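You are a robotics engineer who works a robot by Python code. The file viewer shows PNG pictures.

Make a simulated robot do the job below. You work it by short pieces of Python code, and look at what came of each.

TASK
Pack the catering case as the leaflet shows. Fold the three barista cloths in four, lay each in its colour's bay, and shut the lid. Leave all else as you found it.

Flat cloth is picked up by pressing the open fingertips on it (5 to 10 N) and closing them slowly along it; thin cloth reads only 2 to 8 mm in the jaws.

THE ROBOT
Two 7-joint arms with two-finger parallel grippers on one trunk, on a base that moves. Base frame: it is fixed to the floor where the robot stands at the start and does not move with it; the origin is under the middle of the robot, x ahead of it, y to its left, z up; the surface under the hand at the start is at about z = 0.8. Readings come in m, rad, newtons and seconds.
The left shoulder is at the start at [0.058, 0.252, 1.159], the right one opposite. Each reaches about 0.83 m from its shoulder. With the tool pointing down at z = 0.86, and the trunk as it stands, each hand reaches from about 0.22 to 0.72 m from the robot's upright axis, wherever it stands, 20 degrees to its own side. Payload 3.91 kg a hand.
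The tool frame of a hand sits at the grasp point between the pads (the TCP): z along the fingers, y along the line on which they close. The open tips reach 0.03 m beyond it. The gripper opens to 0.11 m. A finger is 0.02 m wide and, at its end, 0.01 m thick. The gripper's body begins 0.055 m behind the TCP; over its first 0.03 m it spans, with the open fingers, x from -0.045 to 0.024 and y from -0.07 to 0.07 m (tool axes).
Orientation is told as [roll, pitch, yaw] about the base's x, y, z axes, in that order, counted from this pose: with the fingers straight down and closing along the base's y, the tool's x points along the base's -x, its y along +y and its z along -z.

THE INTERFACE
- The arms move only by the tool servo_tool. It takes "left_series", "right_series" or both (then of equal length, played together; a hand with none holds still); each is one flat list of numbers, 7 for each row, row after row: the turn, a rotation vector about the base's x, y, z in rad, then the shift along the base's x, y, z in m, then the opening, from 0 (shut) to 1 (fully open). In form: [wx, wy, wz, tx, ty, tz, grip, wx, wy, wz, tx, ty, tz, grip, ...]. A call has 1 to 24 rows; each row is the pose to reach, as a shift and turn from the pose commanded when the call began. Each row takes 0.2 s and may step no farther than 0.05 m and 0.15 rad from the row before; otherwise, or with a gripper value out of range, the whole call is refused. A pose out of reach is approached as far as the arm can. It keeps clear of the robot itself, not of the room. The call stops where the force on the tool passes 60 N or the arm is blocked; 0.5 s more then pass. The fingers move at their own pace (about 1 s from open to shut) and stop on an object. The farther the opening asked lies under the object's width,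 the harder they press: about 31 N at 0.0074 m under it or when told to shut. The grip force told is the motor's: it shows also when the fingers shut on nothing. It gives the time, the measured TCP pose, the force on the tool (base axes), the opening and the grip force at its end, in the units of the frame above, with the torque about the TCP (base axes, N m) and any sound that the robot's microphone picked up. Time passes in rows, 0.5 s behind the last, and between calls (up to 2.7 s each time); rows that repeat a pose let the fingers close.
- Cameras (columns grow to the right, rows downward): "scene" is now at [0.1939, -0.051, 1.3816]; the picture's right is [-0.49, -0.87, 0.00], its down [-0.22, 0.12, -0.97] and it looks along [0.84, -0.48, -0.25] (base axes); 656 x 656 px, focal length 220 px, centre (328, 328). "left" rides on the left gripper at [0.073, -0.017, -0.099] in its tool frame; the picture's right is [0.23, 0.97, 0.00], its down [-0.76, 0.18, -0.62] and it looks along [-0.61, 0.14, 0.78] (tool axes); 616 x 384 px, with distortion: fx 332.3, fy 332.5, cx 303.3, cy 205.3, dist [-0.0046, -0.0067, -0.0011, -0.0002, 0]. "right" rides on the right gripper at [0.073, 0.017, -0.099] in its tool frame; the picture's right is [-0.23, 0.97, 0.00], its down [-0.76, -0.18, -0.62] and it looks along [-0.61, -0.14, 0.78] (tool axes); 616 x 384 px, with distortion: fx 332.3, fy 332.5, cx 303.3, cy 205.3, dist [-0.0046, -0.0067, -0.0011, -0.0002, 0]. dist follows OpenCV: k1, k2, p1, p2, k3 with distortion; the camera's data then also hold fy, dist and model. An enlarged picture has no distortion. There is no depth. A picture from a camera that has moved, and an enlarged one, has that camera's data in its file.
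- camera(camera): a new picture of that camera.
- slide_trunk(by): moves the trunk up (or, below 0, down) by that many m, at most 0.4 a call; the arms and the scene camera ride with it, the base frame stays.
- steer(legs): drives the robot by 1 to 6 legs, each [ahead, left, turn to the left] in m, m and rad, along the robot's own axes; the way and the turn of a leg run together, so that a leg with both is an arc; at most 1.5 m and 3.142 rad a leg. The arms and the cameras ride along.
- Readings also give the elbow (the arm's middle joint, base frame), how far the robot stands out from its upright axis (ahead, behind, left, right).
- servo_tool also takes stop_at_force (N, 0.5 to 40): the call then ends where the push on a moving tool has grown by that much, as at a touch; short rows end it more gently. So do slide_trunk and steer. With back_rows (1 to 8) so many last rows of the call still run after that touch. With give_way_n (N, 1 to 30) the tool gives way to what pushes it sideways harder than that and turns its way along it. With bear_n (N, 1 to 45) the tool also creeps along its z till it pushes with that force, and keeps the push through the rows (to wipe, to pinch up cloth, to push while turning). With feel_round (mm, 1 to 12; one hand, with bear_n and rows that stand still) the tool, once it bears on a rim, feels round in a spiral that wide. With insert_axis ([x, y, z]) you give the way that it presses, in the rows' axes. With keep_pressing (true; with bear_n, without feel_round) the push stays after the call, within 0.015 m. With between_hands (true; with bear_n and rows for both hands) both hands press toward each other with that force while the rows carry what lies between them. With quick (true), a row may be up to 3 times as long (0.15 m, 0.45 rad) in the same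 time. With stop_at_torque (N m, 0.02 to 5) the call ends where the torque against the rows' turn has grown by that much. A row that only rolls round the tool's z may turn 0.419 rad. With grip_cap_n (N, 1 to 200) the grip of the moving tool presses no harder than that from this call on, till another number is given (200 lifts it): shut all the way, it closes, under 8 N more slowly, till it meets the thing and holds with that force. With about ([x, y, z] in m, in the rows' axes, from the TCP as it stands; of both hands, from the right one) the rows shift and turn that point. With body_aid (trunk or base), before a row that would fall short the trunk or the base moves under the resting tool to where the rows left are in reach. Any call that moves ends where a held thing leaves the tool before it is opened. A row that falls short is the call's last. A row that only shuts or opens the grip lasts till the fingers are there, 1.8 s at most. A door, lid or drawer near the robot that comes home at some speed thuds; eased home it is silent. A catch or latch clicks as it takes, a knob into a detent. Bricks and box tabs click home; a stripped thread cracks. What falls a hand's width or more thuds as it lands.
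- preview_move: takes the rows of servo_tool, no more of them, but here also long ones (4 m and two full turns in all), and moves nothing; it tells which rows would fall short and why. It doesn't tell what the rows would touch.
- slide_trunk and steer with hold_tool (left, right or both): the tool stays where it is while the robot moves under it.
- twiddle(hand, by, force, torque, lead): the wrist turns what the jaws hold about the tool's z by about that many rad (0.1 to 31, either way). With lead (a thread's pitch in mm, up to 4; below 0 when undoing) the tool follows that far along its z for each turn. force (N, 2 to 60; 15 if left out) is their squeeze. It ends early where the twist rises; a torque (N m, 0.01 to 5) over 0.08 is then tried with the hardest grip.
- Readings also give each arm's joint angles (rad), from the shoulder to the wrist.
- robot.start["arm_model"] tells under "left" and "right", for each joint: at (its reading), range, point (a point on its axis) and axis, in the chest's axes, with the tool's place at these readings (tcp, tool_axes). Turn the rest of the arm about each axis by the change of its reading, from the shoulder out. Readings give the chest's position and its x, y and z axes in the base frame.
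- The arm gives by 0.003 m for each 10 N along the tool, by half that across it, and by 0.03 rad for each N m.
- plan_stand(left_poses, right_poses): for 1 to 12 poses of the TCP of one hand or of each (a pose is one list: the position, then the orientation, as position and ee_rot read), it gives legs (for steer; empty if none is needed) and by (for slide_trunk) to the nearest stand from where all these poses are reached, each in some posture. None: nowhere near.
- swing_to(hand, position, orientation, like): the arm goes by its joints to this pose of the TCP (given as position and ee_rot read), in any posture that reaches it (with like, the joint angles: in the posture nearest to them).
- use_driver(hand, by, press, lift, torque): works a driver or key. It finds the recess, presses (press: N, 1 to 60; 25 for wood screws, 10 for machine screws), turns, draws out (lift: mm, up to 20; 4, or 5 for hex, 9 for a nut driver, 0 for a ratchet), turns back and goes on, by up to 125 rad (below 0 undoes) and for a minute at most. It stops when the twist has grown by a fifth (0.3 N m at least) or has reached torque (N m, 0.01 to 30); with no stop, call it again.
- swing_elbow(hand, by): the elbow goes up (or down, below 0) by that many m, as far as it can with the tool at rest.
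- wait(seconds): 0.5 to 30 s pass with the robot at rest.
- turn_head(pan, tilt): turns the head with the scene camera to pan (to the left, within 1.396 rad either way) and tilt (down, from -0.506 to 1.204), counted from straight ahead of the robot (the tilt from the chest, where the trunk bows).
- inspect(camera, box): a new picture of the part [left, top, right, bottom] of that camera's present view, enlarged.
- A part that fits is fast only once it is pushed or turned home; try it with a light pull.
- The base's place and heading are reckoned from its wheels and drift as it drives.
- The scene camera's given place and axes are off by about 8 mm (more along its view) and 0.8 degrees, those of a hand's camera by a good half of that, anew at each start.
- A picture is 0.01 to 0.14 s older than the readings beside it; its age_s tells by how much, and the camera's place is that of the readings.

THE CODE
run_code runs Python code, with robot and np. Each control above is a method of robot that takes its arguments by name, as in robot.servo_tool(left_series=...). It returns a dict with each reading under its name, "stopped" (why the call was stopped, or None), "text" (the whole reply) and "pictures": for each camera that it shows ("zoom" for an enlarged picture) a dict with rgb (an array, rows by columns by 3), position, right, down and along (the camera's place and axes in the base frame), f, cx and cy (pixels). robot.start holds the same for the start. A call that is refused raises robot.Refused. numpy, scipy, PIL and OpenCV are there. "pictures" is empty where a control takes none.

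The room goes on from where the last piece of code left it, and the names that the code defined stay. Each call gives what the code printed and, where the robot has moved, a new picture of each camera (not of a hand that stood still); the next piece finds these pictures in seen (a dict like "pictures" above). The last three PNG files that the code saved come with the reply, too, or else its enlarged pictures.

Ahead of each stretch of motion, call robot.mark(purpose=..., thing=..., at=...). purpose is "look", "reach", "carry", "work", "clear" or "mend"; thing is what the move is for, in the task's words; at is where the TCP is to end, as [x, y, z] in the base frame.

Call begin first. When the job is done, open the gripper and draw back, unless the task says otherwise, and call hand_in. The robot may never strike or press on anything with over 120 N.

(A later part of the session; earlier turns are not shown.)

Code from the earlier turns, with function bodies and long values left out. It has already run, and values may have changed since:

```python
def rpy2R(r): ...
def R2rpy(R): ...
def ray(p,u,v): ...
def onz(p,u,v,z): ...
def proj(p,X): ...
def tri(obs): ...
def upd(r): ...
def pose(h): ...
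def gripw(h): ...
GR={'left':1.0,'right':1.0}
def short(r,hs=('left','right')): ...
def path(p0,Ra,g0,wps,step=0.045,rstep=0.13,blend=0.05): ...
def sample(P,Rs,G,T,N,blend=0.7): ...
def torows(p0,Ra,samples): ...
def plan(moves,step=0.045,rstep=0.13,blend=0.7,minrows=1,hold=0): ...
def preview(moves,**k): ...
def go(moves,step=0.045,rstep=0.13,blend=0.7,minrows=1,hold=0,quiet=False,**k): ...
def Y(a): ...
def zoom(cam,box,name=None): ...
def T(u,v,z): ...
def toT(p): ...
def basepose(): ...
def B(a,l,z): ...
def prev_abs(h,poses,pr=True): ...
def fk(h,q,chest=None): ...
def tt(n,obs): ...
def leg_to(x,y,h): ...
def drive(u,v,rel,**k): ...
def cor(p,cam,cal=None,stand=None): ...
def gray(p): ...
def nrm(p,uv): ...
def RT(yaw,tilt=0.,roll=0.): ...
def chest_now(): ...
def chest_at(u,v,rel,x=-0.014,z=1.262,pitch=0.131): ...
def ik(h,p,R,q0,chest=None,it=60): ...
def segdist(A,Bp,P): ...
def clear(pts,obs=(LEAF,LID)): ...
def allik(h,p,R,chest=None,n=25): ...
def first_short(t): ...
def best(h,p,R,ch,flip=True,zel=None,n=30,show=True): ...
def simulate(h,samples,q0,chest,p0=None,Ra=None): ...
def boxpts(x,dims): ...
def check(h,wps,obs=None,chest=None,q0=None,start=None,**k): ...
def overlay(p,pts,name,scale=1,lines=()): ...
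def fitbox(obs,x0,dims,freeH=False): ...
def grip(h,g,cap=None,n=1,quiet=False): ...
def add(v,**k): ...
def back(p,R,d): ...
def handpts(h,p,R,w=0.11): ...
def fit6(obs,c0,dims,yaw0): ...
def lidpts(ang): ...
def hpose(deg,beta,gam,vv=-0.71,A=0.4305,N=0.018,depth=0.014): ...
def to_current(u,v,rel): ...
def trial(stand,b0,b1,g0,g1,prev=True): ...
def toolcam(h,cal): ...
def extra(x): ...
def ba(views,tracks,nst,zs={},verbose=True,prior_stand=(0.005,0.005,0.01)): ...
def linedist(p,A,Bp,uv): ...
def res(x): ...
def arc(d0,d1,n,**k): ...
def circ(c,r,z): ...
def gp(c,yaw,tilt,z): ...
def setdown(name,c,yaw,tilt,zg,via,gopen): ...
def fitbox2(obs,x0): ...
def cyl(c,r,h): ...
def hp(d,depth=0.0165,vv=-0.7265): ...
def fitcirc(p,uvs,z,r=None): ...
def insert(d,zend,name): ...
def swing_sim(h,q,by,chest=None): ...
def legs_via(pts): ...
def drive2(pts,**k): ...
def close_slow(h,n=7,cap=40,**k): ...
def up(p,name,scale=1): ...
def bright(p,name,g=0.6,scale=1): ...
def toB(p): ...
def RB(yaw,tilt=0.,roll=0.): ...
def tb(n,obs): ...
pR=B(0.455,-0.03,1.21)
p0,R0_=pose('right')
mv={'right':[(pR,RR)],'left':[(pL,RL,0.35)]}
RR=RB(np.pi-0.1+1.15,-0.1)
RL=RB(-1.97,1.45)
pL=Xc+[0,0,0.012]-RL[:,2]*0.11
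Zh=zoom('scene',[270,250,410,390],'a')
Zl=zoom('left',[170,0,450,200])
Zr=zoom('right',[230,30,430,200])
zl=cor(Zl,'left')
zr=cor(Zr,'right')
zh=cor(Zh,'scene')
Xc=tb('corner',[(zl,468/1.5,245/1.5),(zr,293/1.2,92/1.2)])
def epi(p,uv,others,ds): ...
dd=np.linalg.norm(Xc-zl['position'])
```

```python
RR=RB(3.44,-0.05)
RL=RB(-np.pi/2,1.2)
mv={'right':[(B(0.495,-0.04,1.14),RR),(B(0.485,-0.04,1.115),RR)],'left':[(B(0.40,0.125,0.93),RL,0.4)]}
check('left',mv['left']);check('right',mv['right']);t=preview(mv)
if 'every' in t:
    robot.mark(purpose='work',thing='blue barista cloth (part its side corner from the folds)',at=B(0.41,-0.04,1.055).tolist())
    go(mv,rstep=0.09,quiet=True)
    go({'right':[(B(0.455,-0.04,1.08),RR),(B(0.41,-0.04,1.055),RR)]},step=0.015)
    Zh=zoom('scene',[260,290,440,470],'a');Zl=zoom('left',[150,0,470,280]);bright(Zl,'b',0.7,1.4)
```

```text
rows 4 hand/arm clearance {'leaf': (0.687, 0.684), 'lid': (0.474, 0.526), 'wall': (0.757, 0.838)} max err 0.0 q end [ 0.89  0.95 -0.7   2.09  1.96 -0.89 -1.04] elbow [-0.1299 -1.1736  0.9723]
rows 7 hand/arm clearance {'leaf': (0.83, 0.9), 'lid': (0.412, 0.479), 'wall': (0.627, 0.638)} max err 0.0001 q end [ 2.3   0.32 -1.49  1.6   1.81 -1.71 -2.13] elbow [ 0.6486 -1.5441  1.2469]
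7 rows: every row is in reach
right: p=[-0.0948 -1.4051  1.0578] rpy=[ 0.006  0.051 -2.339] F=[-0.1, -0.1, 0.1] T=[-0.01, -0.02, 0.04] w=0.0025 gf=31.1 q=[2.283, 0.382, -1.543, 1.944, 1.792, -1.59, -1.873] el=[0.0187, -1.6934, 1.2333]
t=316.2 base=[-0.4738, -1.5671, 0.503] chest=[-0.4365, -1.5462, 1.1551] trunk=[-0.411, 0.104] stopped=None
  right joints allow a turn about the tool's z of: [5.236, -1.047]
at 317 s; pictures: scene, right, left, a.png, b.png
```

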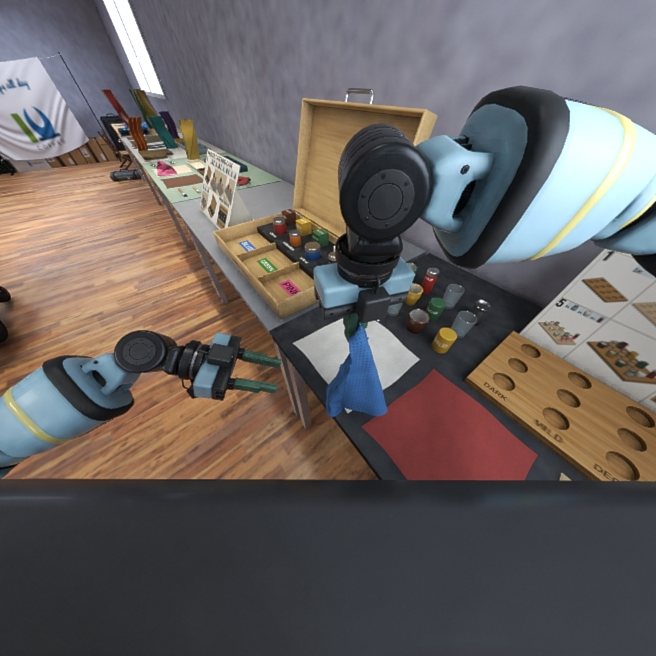

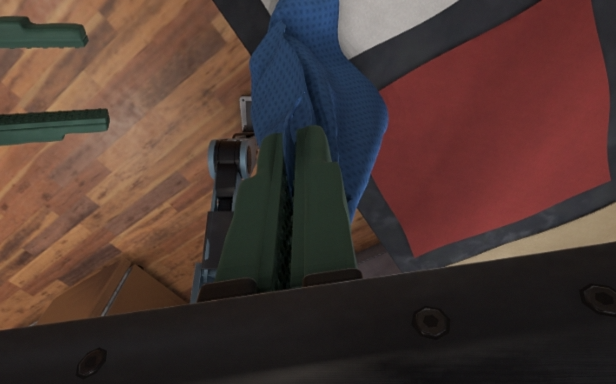

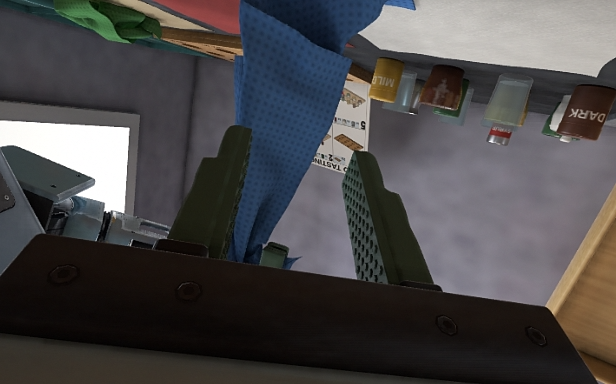

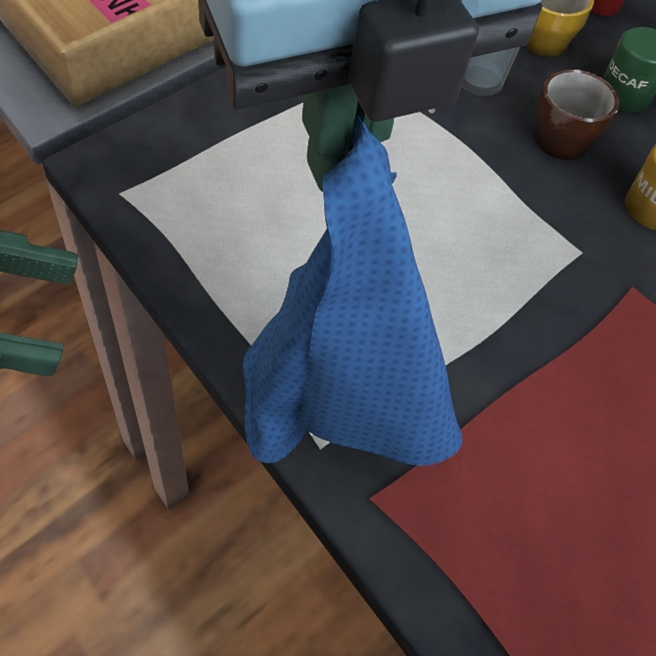

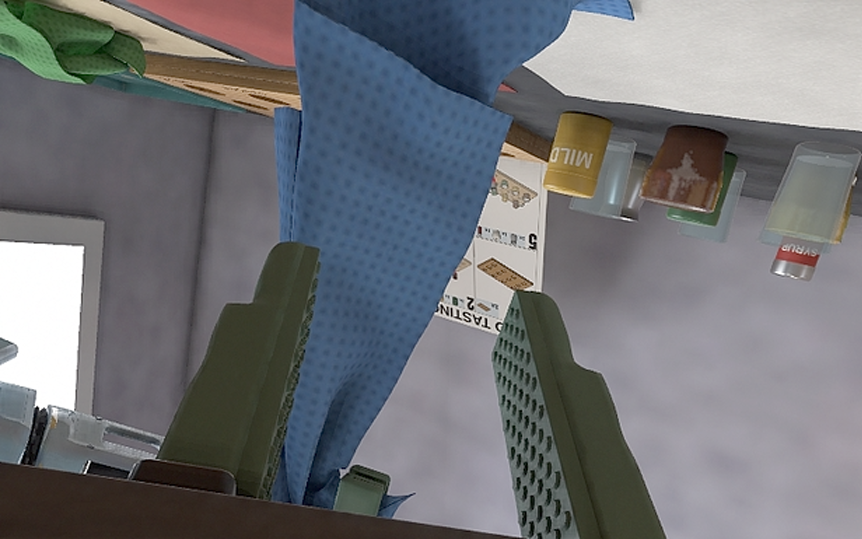

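```python
Zr=zoom('right',[220,0,420,160]);bright(Zr,'a',0.55,1.4)
zl=cor(Zl,'left');zr=cor(Zr,'right');zh=cor(Zh,'scene')
for uv in((513,118),(430,80),(297,3)):
    print(uv);epi(zl,(uv[0]/1.4,uv[1]/1.4),[(zr,1.4),(zh,1)],np.array([0.24,0.26,0.28,0.30,0.32]))
```

```text
(513, 118)
   [0.4293 0.0127 0.8605] [array([173.,  89.]), array([225., 316.])]
   [ 0.4332 -0.0067  0.8577] [array([258.,  74.]), array([256., 313.])]
   [ 0.437  -0.0261  0.8549] [array([343.,  60.]), array([286., 310.])]
   [ 0.4409 -0.0455  0.8521] [array([428.,  46.]), array([316., 306.])]
   [ 0.4448 -0.0649  0.8493] [array([512.,  33.]), array([346., 303.])]
(430, 80)
   [0.3991 0.0096 0.8548] [array([193., 221.]), array([229., 366.])]
   [ 0.4005 -0.0101  0.8515] [array([273., 218.]), array([262., 366.])]
   [ 0.4019 -0.0298  0.8482] [array([351., 215.]), array([294., 366.])]
   [ 0.4032 -0.0495  0.8449] [array([428., 212.]), array([325., 367.])]
   [ 0.4046 -0.0691  0.8416] [array([503., 209.]), array([356., 367.])]
(297, 3)
   [0.3529 0.0132 0.8432] [array([190., 383.]), array([222., 450.])]
   [ 0.3504 -0.0062  0.8389] [array([260., 391.]), array([255., 457.])]
   [ 0.3479 -0.0256  0.8347] [array([327., 398.]), array([289., 464.])]
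   [ 0.3454 -0.045   0.8304] [array([392., 405.]), array([322., 471.])]
   [ 0.3429 -0.0644  0.8262] [array([455., 412.]), array([355., 478.])]
at 317 s; pictures: a.png
```

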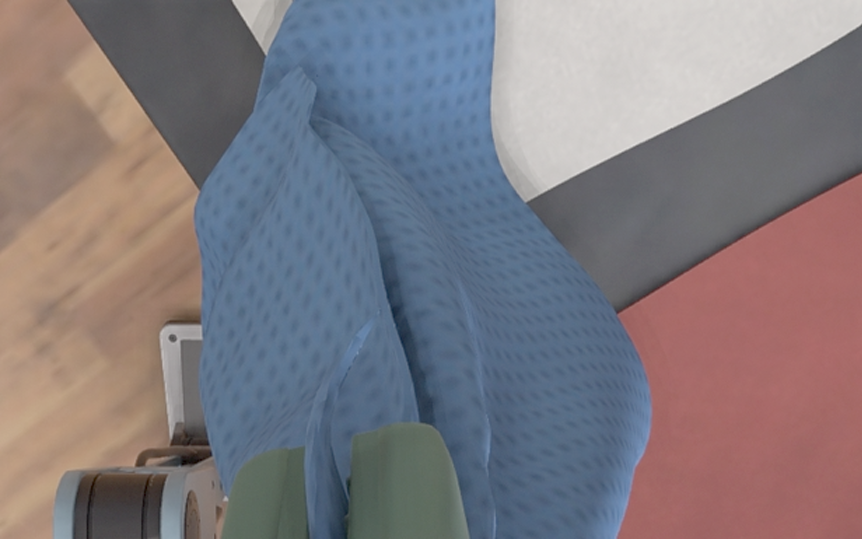

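```python
robot.mark(purpose='work',thing='blue barista cloth (turn its free corner to the left hand)',at=B(0.41,-0.04,1.06).tolist())
go({'right':[(B(0.47,-0.04,1.15),RB(3.3,0))]},step=0.03,quiet=True)
def spin(h,ang,per=0.28):
    n=int(np.ceil(abs(ang)/per))+1;p,R=pose(h);ax=-R[:,2];rows=[]
    s=np.cumsum(np.minimum(1,np.minimum(np.arange(n)+0.5,n-0.5-np.arange(n))));s/=s[-1]
    for k in s: rows+=list(map(float,ax*ang*k))+[0,0,0,GR[h]]
    return upd(robot.servo_tool(**{h+'_series':rows}))
r=spin('right',-3.95);short(r,['right'])
Zh=zoom('scene',[260,270,440,450],'a');Zl=zoom('left',[150,0,470,280]);bright(Zl,'b',0.7,1.2)
```

```text
right: p=[-0.043  -1.3749  1.149 ] rpy=[-0.005  0.004 -0.158] F=[0.7, 0.1, -0.3] T=[-0.02, 0.0, 0.02] w=0.0025 gf=31.5 q=[2.674, 0.271, -1.864, 1.552, 2.206, -1.51, 1.824] el=[-0.0371, -1.6853, 1.3423]
t=322.4 base=[-0.4738, -1.5671, 0.503] chest=[-0.4359, -1.5452, 1.1565] trunk=[-0.411, 0.104] stopped=None
  right joints allow a turn about the tool's z of: [1.396, -4.887]
at 323 s; pictures: scene, right, a.png, b.png
```

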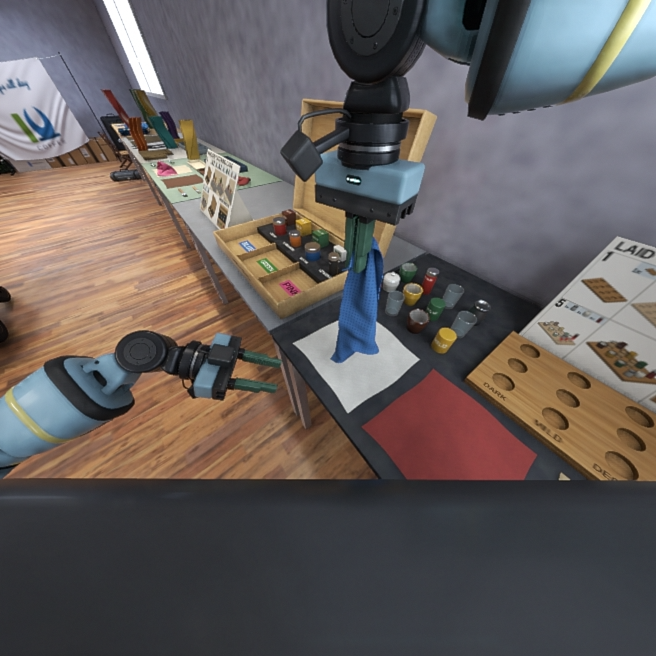

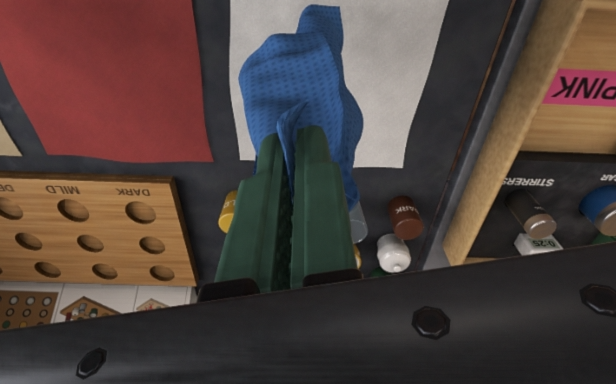

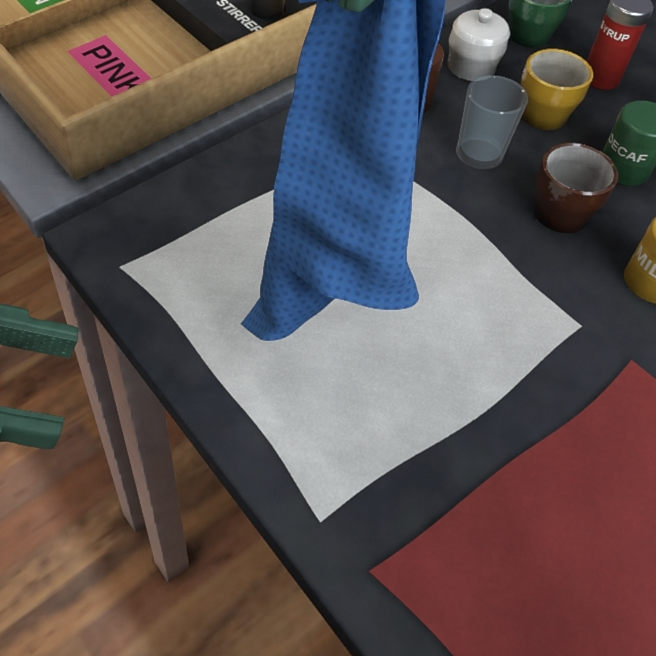

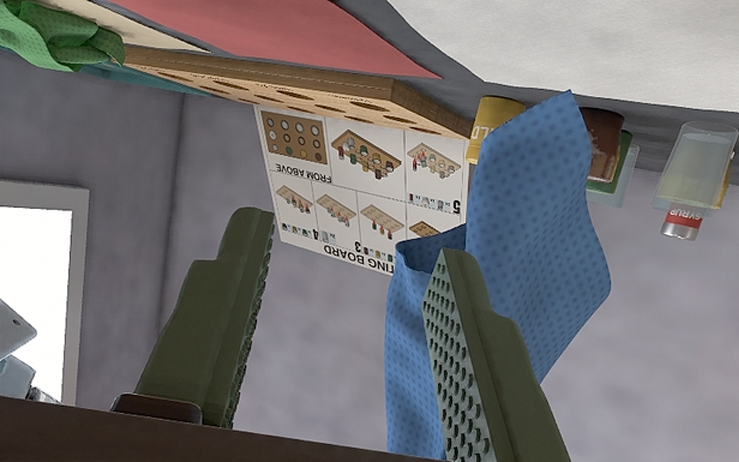

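```python
import inspect as _i
print(pose('right'),pose('left'))
ps=robot.camera(camera='scene')['pictures']['scene']
pl=robot.camera(camera='left')['pictures']['left']
pr=robot.camera(camera='right')['pictures']['right']
from PIL import Image
Image.fromarray(ps['rgb']).save('s.png');Image.fromarray(pl['rgb']).save('l.png');Image.fromarray(pr['rgb']).save('r.png')
```

```text
(array([-0.043 , -1.3749,  1.149 ]), array([[-0.9875,  0.1573, -0.0047],
       [ 0.1573,  0.9875, -0.0043],
       [ 0.004 , -0.005 , -1.    ]])) (array([-0.184 , -1.2636,  0.9293]), array([[-0.174 ,  0.8758,  0.4503],
       [ 0.3157,  0.4828, -0.8169],
       [-0.9328, -0.    , -0.3605]]))
at 325 s; pictures: s.png, l.png, r.png
```

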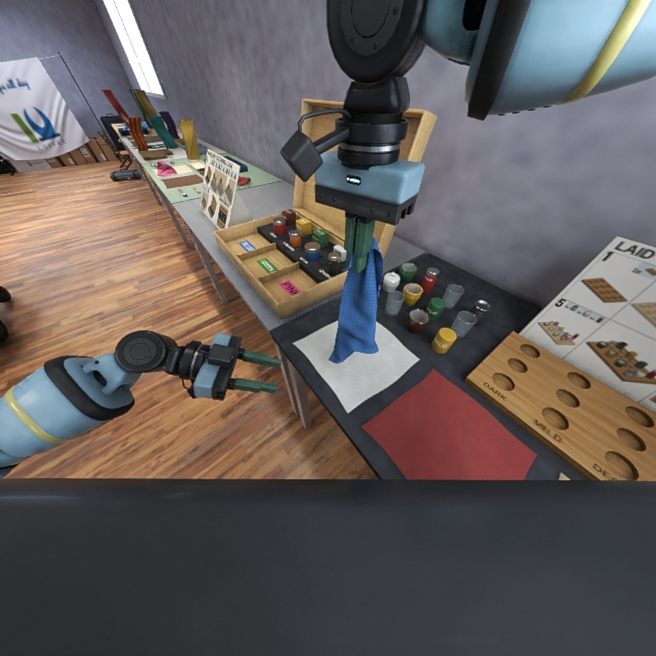

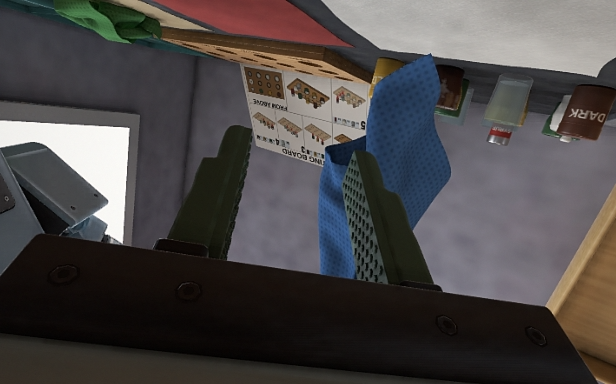

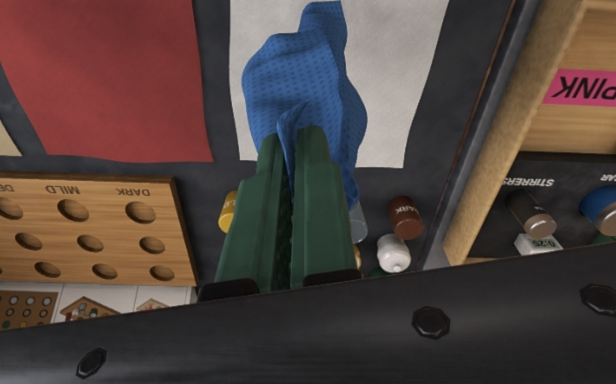

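```python
Zs=zoom('scene',[290,220,430,380],'zs.png')
Zl=zoom('left',[260,30,500,290],'zl.png')
Zr=zoom('right',[210,0,400,200],'zr.png')
print(Zs['rgb'].shape,Zl['rgb'].shape,Zr['rgb'].shape)
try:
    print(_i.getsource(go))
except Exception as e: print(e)
import dis
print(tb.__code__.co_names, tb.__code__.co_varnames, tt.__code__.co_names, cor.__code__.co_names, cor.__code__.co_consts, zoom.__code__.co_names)
```

```text
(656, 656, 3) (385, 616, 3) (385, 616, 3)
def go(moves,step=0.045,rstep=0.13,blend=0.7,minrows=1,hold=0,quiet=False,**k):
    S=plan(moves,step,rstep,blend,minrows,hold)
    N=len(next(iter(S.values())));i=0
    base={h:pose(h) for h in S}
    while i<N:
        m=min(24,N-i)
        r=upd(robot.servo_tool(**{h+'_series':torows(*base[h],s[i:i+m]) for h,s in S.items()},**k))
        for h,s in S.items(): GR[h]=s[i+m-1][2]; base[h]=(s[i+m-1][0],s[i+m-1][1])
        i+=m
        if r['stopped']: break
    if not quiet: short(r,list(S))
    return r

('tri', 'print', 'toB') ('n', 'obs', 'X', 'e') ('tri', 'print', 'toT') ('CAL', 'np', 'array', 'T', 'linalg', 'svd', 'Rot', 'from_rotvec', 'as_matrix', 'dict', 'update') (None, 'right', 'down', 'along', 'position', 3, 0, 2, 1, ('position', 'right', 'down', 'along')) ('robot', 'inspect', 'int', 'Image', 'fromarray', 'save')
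at 325 s; pictures: zs.png.png, zl.png.png, zr.png.png
```

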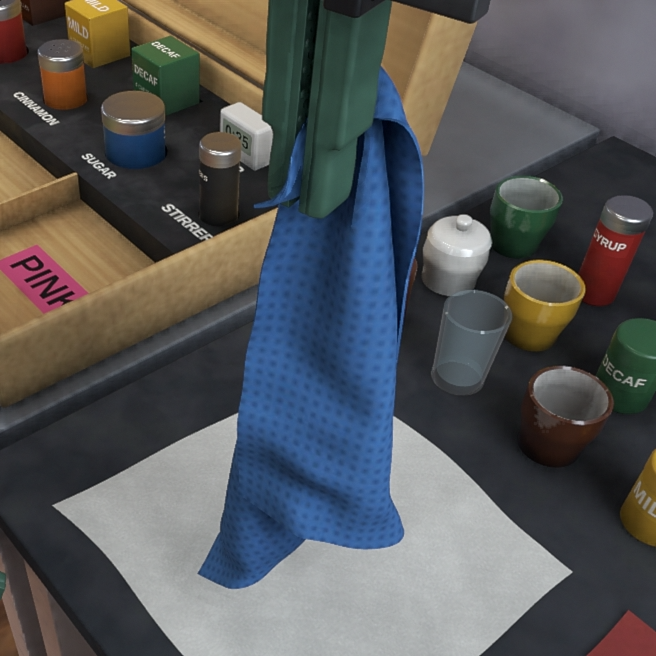

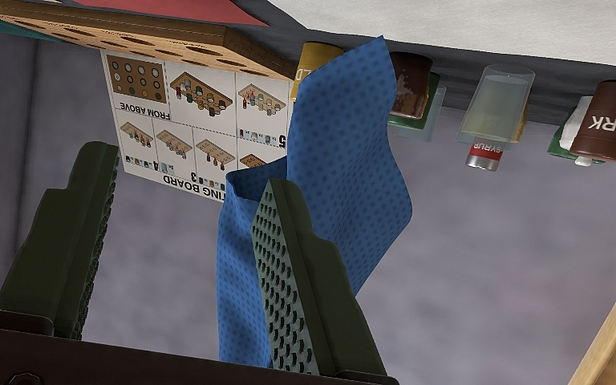

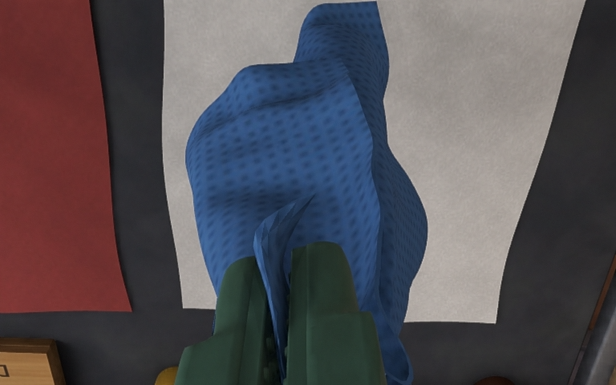

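```python
S_=cor(Zs,'scene');L_=cor(Zl,'left');R_=cor(Zr,'right')
print('TCP',toB(pose('right')[0]),'left',toB(pose('left')[0]))
X=tb('bottom',[(S_,199,573),(L_,382,36)]);print(proj(R_,X))
X=tb('bottom3',[(S_,199,573),(L_,382,36),(R_,378,2)])
epi(R_,(345,62),[(S_,1),(L_,1)],np.arange(0.22,0.36,0.02))
print()
epi(L_,(412,212),[(S_,1),(R_,1)],np.arange(0.22,0.36,0.02))
print()
epi(L_,(226,174),[(S_,1),(R_,1)],np.arange(0.22,0.36,0.02))
```

```text
TCP [ 0.4701 -0.0393  1.149 ] left [0.4002 0.1262 0.9293]
bottom [ 0.4865 -0.0031  0.8419] [array([0.2, 0.8]), array([0.7, 0.8])]
[384.1843   1.1478]
bottom3 [ 0.4857 -0.0041  0.8419] [array([1.8, 1.8]), array([-1.7,  0.7]), array([ 3.9, -0.3])]
   [ 0.4592 -0.0179  1.0247] [array([235., 398.]), array([235., 349.])]
   [ 0.4624 -0.0201  1.0051] [array([238., 422.]), array([247., 320.])]
   [ 0.4657 -0.0223  0.9855] [array([241., 445.]), array([260., 289.])]
   [ 0.469  -0.0245  0.9658] [array([244., 466.]), array([272., 258.])]
   [ 0.4723 -0.0267  0.9462] [array([246., 486.]), array([285., 227.])]
   [ 0.4756 -0.0289  0.9266] [array([248., 504.]), array([299., 194.])]
   [ 0.4788 -0.0311  0.907 ] [array([251., 521.]), array([312., 161.])]

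   [0.4948 0.0575 0.9143] [array([ 91., 489.]), array([520., -94.])]
   [0.505  0.0404 0.9162] [array([123., 473.]), array([505., -35.])]
   [0.5152 0.0233 0.918 ] [array([154., 457.]), array([490.,  19.])]
   [0.5254 0.0062 0.9198] [array([184., 442.]), array([477.,  69.])]
   [ 0.5356 -0.011   0.9217] [array([213., 427.]), array([465., 116.])]
   [ 0.5458 -0.0281  0.9235] [array([242., 412.]), array([453., 160.])]
   [ 0.556  -0.0452  0.9253] [array([271., 398.]), array([443., 200.])]

   [0.4209 0.0303 0.9173] [array([134., 601.]), array([ 339., -180.])]
   [0.4244 0.0107 0.9194] [array([173., 593.]), array([ 313., -121.])]
   [ 0.4279 -0.0088  0.9215] [array([212., 585.]), array([289., -66.])]
   [ 0.4314 -0.0284  0.9236] [array([250., 577.]), array([266., -14.])]
   [ 0.4348 -0.048   0.9257] [array([289., 569.]), array([245.,  34.])]
   [ 0.4383 -0.0676  0.9278] [array([328., 561.]), array([225.,  78.])]
   [ 0.4418 -0.0872  0.9299] [array([366., 553.]), array([207., 121.])]
at 325 s; pictures: none, as the robot has not moved
```

```python
p,R=pose('right')
wps=[(B(0.485,-0.04,1.115),R,0),(B(0.45,-0.04,1.08),R,0),(B(0.41,-0.04,1.06),R,0)]
check('right',wps)
robot.mark(purpose='work',thing='blue barista cloth',at=list(map(float,wps[-1][0])))
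r=go({'right':wps},step=0.015)
Zs=zoom('scene',[290,250,430,410],'zs')
Zl=zoom('left',[150,20,500,290],'zl')
Zr=zoom('right',[170,0,450,220],'zr')
```

```text
rows 3 hand/arm clearance {'leaf': (0.866, 0.899), 'lid': (0.438, 0.482), 'wall': (0.635, 0.66)} max err 0.0 q end [ 2.63  0.32 -1.93  1.9   2.1  -1.28  2.05] elbow [ 0.6242 -1.5753  1.3258]
right: p=[-0.0954 -1.405   1.0612] rpy=[-0.003  0.003 -0.156] F=[-0.7, -0.3, -0.1] T=[-0.04, 0.01, -0.01] w=0.0025 gf=31.0 q=[2.641, 0.316, -1.936, 1.901, 2.105, -1.271, 2.049] el=[-0.0245, -1.6962, 1.3273]
t=327.5 base=[-0.4738, -1.5671, 0.503] chest=[-0.4349, -1.5455, 1.1549] trunk=[-0.411, 0.104] stopped=None
  right joints allow a turn about the tool's z of: [1.222, -5.236]
at 329 s; pictures: scene, right, zs.png, zl.png, zr.png
```

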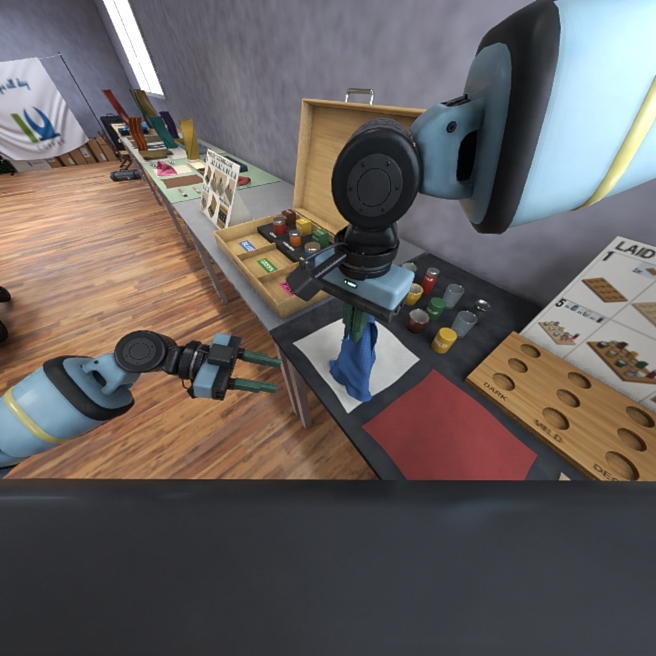

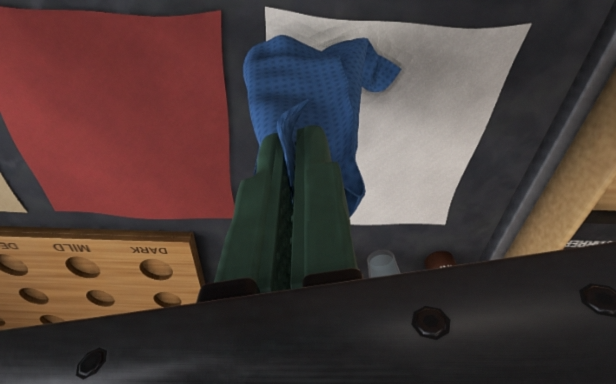

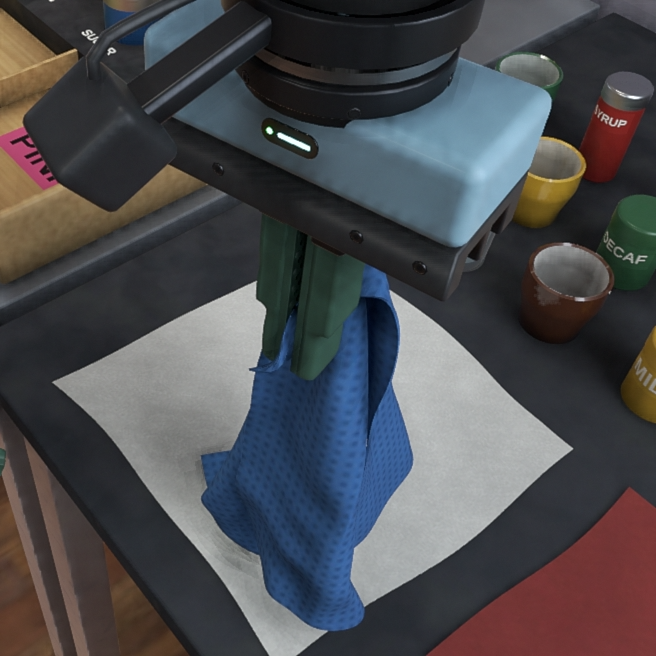

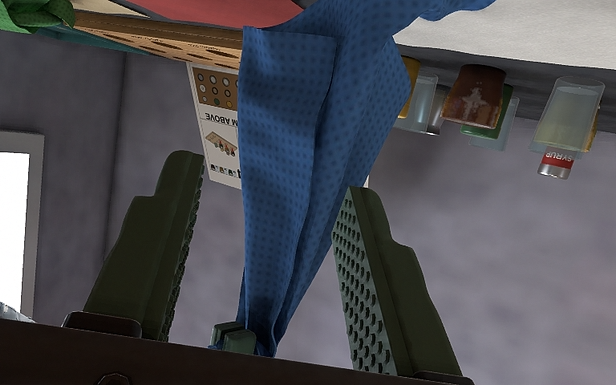

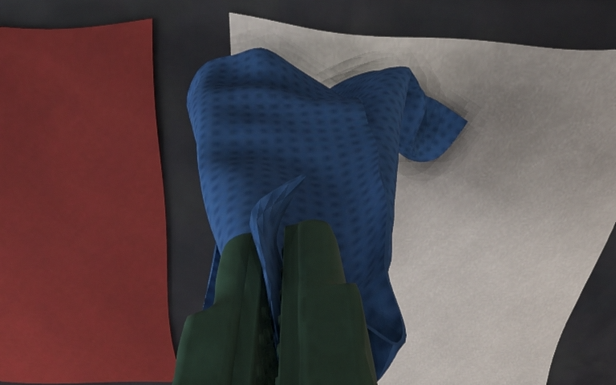

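```python
S_=cor(Zs,'scene');L_=cor(Zl,'left');R_=cor(Zr,'right')
print('TCP',toB(pose('right')[0]))
epi(L_,(336,38),[(S_,1),(R_,1)],np.arange(0.22,0.34,0.015))
print()
epi(L_,(245,28),[(S_,1),(R_,1)],np.arange(0.22,0.40,0.02))
Zl2=zoom('left',[255,0,415,100]);bright(Zl2,'zl',0.7,1.5)
Zr2=zoom('right',[290,10,410,110]);bright(Zr2,'zr',0.6,1.5)
Zs2=zoom('scene',[320,330,390,410]);bright(Zs2,'zs',0.7)
```

```text
TCP [ 0.4097 -0.0404  1.0612]
   [0.4189 0.032  0.8566] [array([135., 540.]), array([437., -50.])]
   [0.4213 0.0175 0.854 ] [array([162., 538.]), array([415., -15.])]
   [0.4238 0.0029 0.8514] [array([188., 536.]), array([394.,  18.])]
   [ 0.4262 -0.0117  0.8489] [array([214., 535.]), array([375.,  49.])]
   [ 0.4287 -0.0263  0.8463] [array([240., 533.]), array([357.,  77.])]
   [ 0.4312 -0.0408  0.8437] [array([265., 531.]), array([340., 104.])]
   [ 0.4336 -0.0554  0.8411] [array([290., 530.]), array([325., 129.])]
   [ 0.4361 -0.07    0.8386] [array([315., 528.]), array([310., 152.])]
   [ 0.4385 -0.0845  0.836 ] [array([339., 526.]), array([297., 174.])]

   [0.3811 0.0283 0.8607] [array([139., 603.]), array([ 366., -116.])]
   [0.3809 0.0086 0.8576] [array([177., 605.]), array([332., -68.])]
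   [ 0.3808 -0.0112  0.8546] [array([215., 608.]), array([301., -24.])]
   [ 0.3806 -0.031   0.8515] [array([252., 611.]), array([273.,  16.])]
   [ 0.3805 -0.0507  0.8485] [array([289., 614.]), array([247.,  52.])]
   [ 0.3803 -0.0705  0.8454] [array([326., 617.]), array([223.,  85.])]
   [ 0.3802 -0.0903  0.8424] [array([363., 619.]), array([201., 116.])]
   [ 0.38   -0.11    0.8393] [array([399., 622.]), array([181., 144.])]
   [ 0.3799 -0.1298  0.8363] [array([434., 625.]), array([162., 170.])]
at 330 s; pictures: zl.png, zr.png, zs.png
```

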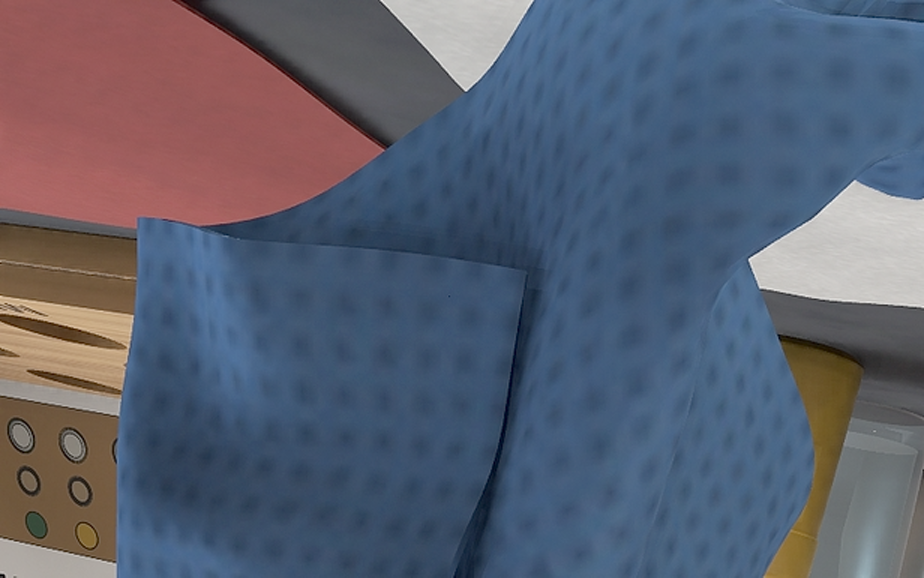

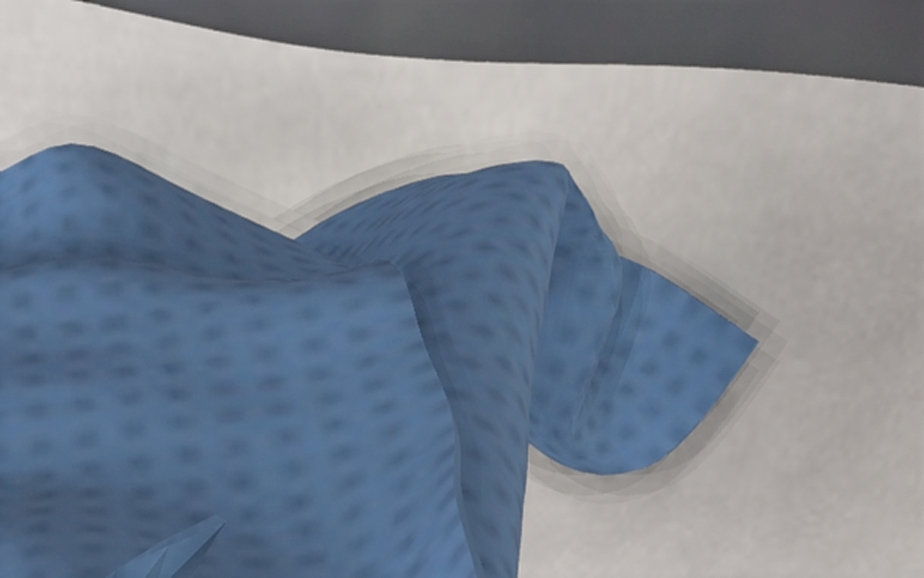

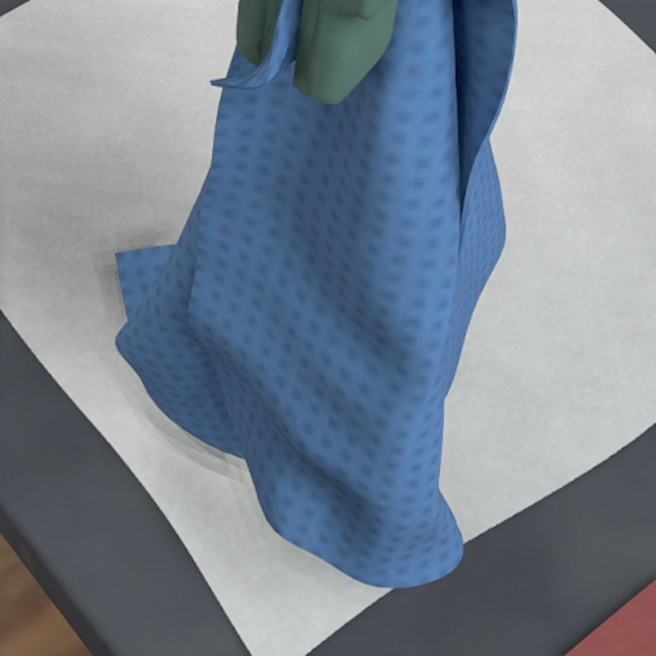

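```python
S2=cor(Zs2,'scene');L2=cor(Zl2,'left');R2=cor(Zr2,'right')
C=tb('corner',[(L2,527/1.5,270/1.5),(R2,402/1.5,266/1.5),(S2,189,318)])
C=tb('corner LR',[(L2,527/1.5,270/1.5),(R2,402/1.5,266/1.5)])
print(proj(S2,C))
tb('mid fold low',[(R2,565/1.5,163/1.5),(S2,116,343)])
tb('tail tip',[(R2,758/1.5,342/1.5),(S2,116,253)])
epi(L2,(138/1.5,218/1.5),[(S2,1),(R_,1)],np.arange(0.26,0.36,0.015))
```

```text
corner [ 0.4386 -0.0286  0.8525] [array([32.4, 44.8]), array([22.1, -0. ]), array([12.4, 50.2])]
corner LR [ 0.4336 -0.0328  0.8458] [array([12.3,  6.1]), array([-10.1,  -7.4])]
[215.9036 395.676 ]
mid fold low [ 0.4401 -0.0053  0.864 ] [array([ 3.1, -4.7]), array([ 3.7, -0.5])]
tail tip [ 0.4944 -0.0057  0.8258] [array([ 2.8, -4. ]), array([ 3.3, -0.6])]
   [ 0.379  -0.0112  0.854 ] [array([143., 568.]), array([298., -27.])]
   [ 0.3788 -0.026   0.8517] [array([199., 573.]), array([276.,   3.])]
   [ 0.3786 -0.0408  0.8494] [array([255., 577.]), array([256.,  31.])]
   [ 0.3784 -0.0556  0.847 ] [array([311., 582.]), array([237.,  57.])]
   [ 0.3782 -0.0704  0.8447] [array([366., 587.]), array([220.,  82.])]
   [ 0.378  -0.0853  0.8424] [array([421., 591.]), array([203., 105.])]
   [ 0.3777 -0.1001  0.8401] [array([475., 596.]), array([187., 127.])]
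at 330 s; pictures: none, as the robot has not moved
```

```python
p,R=pose('right')
wps=[(B(0.345,-0.04,1.052),R,0)]
check('right',wps)
robot.mark(purpose='work',thing='blue barista cloth',at=list(map(float,wps[-1][0])))
r=go({'right':wps},step=0.011)
Zs=zoom('scene',[300,300,420,440]);bright(Zs,'zs',0.8)
Zl=zoom('left',[130,0,430,190]);bright(Zl,'zl',0.7,1.5)
Zr=zoom('right',[210,0,430,160]);bright(Zr,'zr',0.6,1.5)
```

```text
rows 2 hand/arm clearance {'leaf': (0.932, 0.959), 'lid': (0.503, 0.545), 'wall': (0.705, 0.687)} max err 0.0 q end [ 2.7   0.32 -1.91  2.12  2.11 -1.19  2.23] elbow [ 0.6183 -1.5862  1.342 ]
right: p=[-0.152  -1.435   1.0521] rpy=[-0.003  0.004 -0.156] F=[-0.7, -0.1, -0.1] T=[0.02, 0.03, 0.03] w=0.0025 gf=31.3 q=[2.634, 0.339, -1.862, 2.115, 2.059, -1.237, 2.264] el=[-0.0252, -1.7026, 1.3287]
t=331.4 base=[-0.4738, -1.5671, 0.503] chest=[-0.4356, -1.5466, 1.1577] trunk=[-0.411, 0.104] stopped=None
  right joints allow a turn about the tool's z of: [0.873, -5.411]
at 333 s; pictures: scene, right, zs.png, zl.png, zr.png
```

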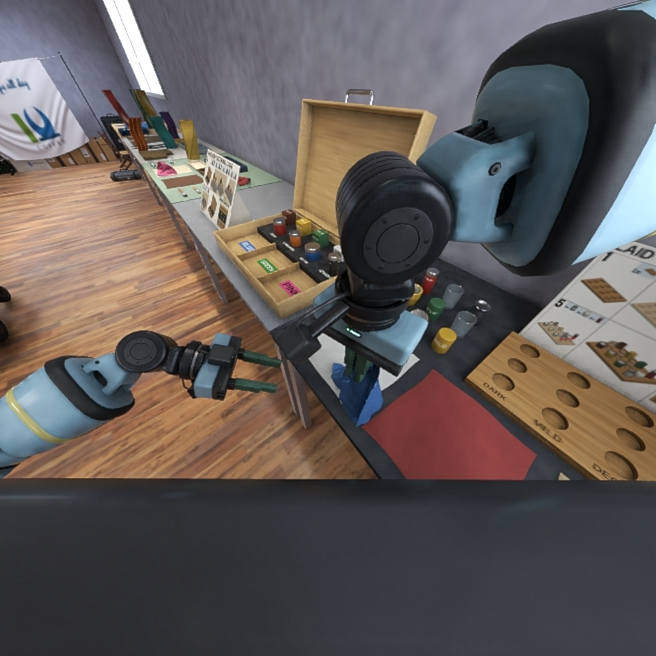

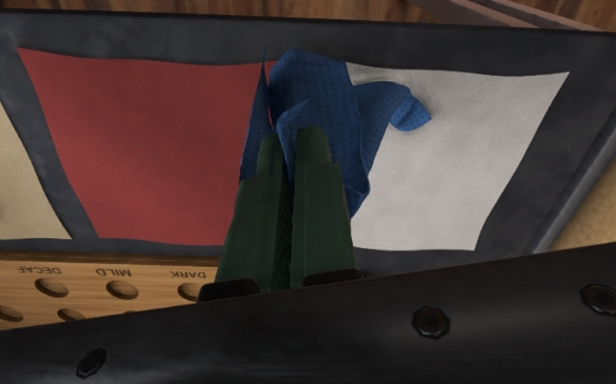

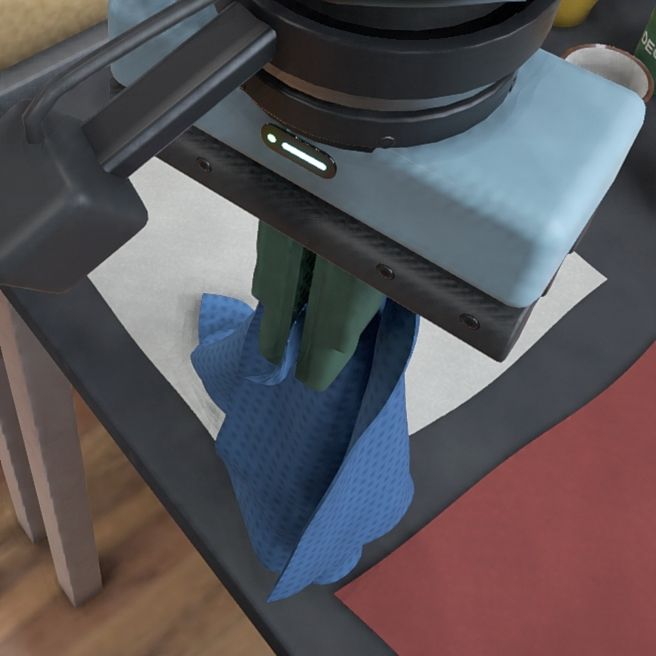

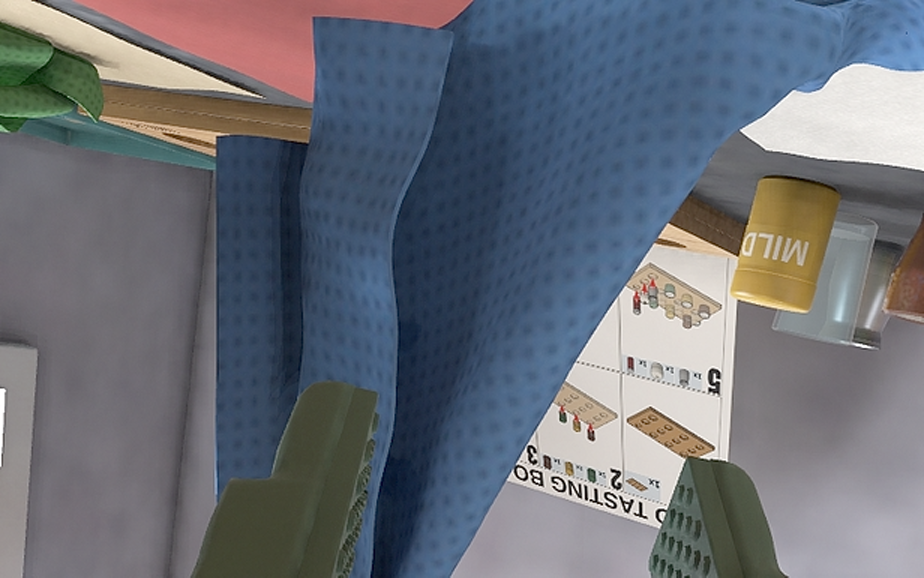

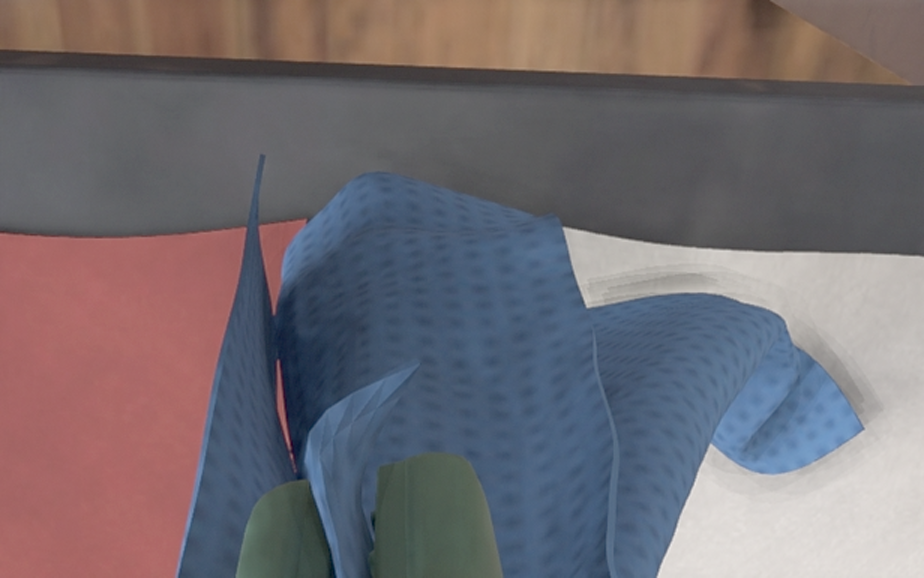

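```python
S2=cor(Zs,'scene');L2=cor(Zl,'left');R2=cor(Zr,'right')
print('TCP',toB(pose('right')[0]))
Cb=tb('B',[(L2,453/1.5,31/1.5),(R2,556/1.5,216/1.5),(S2,216,450)])
Cb=tb('B LR',[(L2,453/1.5,31/1.5),(R2,556/1.5,216/1.5)]);print(proj(S2,Cb))
tb('B LS',[(L2,453/1.5,31/1.5),(S2,216,450)])
Cd=tb('D',[(L2,216/1.5,137/1.5),(R2,263/1.5,154/1.5),(S2,268,601)])
tb('D LS',[(L2,216/1.5,137/1.5),(S2,268,601)])
tb('D LR',[(L2,216/1.5,137/1.5),(R2,263/1.5,154/1.5)])
tb('curl',[(L2,313/1.5,17/1.5),(R2,372/1.5,172/1.5)])
tb('tail',[(S2,203,293),(R2,864/1.5,429/1.5)])
tb('tipA',[(S2,243,378),(R2,420/1.5,362/1.5)])
epi(L2,(394/1.5,240/1.5),[(R2,1.5),(S2,1)],np.arange(0.24,0.32,0.01))
```

```text
TCP [ 0.3456 -0.0394  1.0521]
B [ 0.3812 -0.0242  0.839 ] [array([17. , 18.8]), array([17.1, -7.1]), array([ 9.7, 24.3])]
B LR [ 0.3766 -0.0301  0.834 ] [array([6.7, 4.2]), array([-4.9, -5.9])]
[238.1237 488.0341]
B LS [ 0.3827 -0.0186  0.8398] [array([21.4, 18.8]), array([-2.2, 20.3])]
D [ 0.316  -0.0474  0.8683] [array([-6.2,  1.5]), array([ 21.8, -20. ]), array([22. , -0.9])]
D LS [ 0.318  -0.039   0.8673] [array([-5.3, -3.2]), array([ 1. , -5.5])]
D LR [ 0.3151 -0.0571  0.8662] [array([-2.5, -0.9]), array([2. , 2.7])]
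curl [ 0.3382 -0.0512  0.8337] [array([0.8, 0.4]), array([-0.6, -0.7])]
tail [ 0.4605 -0.014   0.8713] [array([-0.,  0.]), array([0. , 0.1])]
tipA [ 0.3231 -0.0198  1.0438] [array([ 1. , -0.9]), array([ 0.1, -3.2])]
   [0.37   0.0062 0.8843] [array([680., 101.]), array([160., 456.])]
   [ 0.3695 -0.0038  0.8839] [array([640., 142.]), array([183., 458.])]
   [ 0.369  -0.0137  0.8835] [array([602., 182.]), array([206., 459.])]
   [ 0.3684 -0.0237  0.8831] [array([565., 220.]), array([229., 461.])]
   [ 0.3679 -0.0337  0.8827] [array([530., 256.]), array([253., 463.])]
   [ 0.3674 -0.0437  0.8823] [array([496., 291.]), array([276., 464.])]
   [ 0.3668 -0.0537  0.8819] [array([463., 325.]), array([299., 466.])]
   [ 0.3663 -0.0636  0.8815] [array([432., 358.]), array([322., 468.])]
   [ 0.3658 -0.0736  0.8811] [array([401., 389.]), array([345., 469.])]
at 333 s; pictures: none, as the robot has not moved
```

```python
Zs=zoom('scene',[300,300,420,440]);bright(Zs,'zs',0.8)
Zl=zoom('left',[130,0,430,190]);bright(Zl,'zl',0.7,1.5)
Zr=zoom('right',[210,0,430,160]);bright(Zr,'zr',0.6,1.5)
print([ (k,np.round(toB(Z['position']),4),Z.get('age_s')) for k,Z in (('s',Zs),('l',Zl),('r',Zr))])
```

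```text
[('s', array([0.1947, 0.0002, 1.3126]), 0.036), ('l', array([0.3829, 0.2435, 0.8969]), 0.028), ('r', array([0.2973, 0.0187, 1.1505]), 0.016)]
at 333 s; pictures: zs.png, zl.png, zr.png
```

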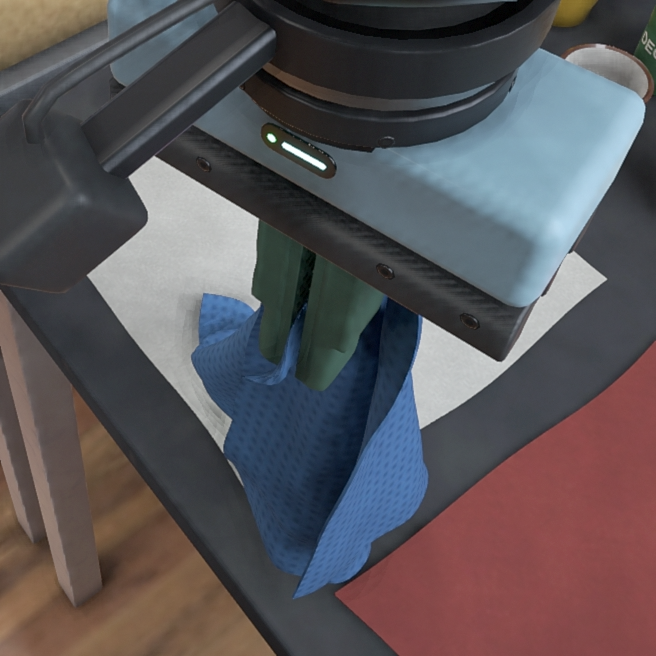

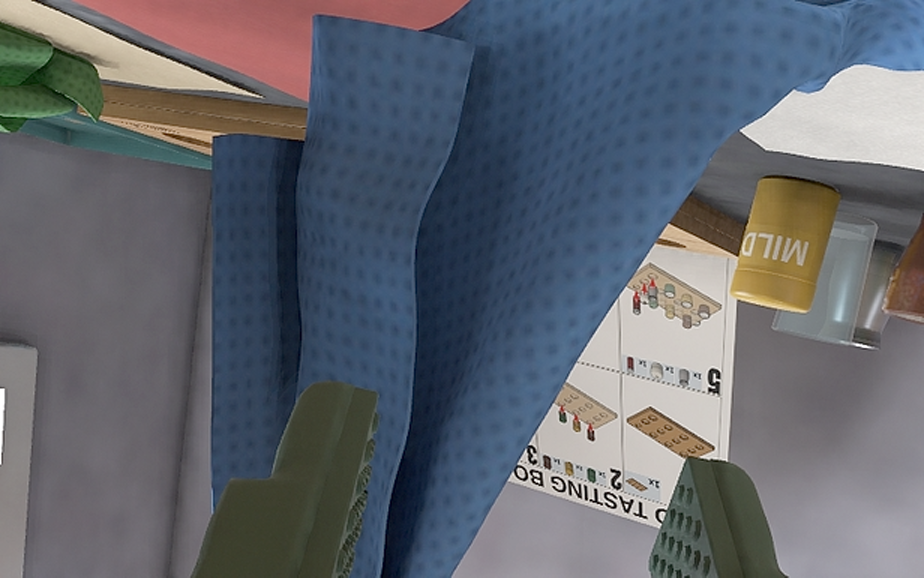

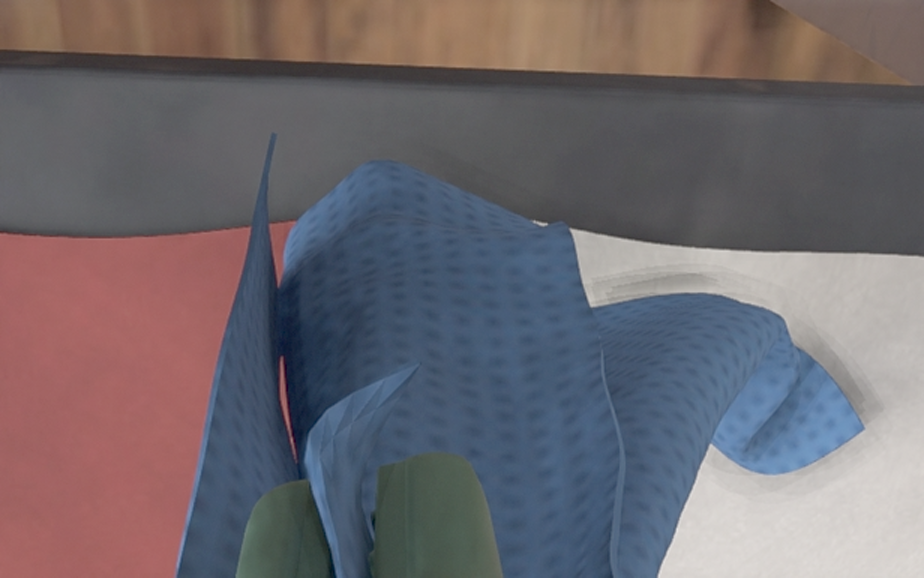

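```python
r=upd(robot.wait(seconds=2.0))
Zs=zoom('scene',[300,300,420,440]);bright(Zs,'zs',0.8)
Zl=zoom('left',[130,0,430,190]);bright(Zl,'zl',0.7,1.5)
Zr=zoom('right',[210,0,430,160]);bright(Zr,'zr',0.6,1.5)
```

```text
at 335 s; pictures: scene, zs.png, zl.png, zr.png
```

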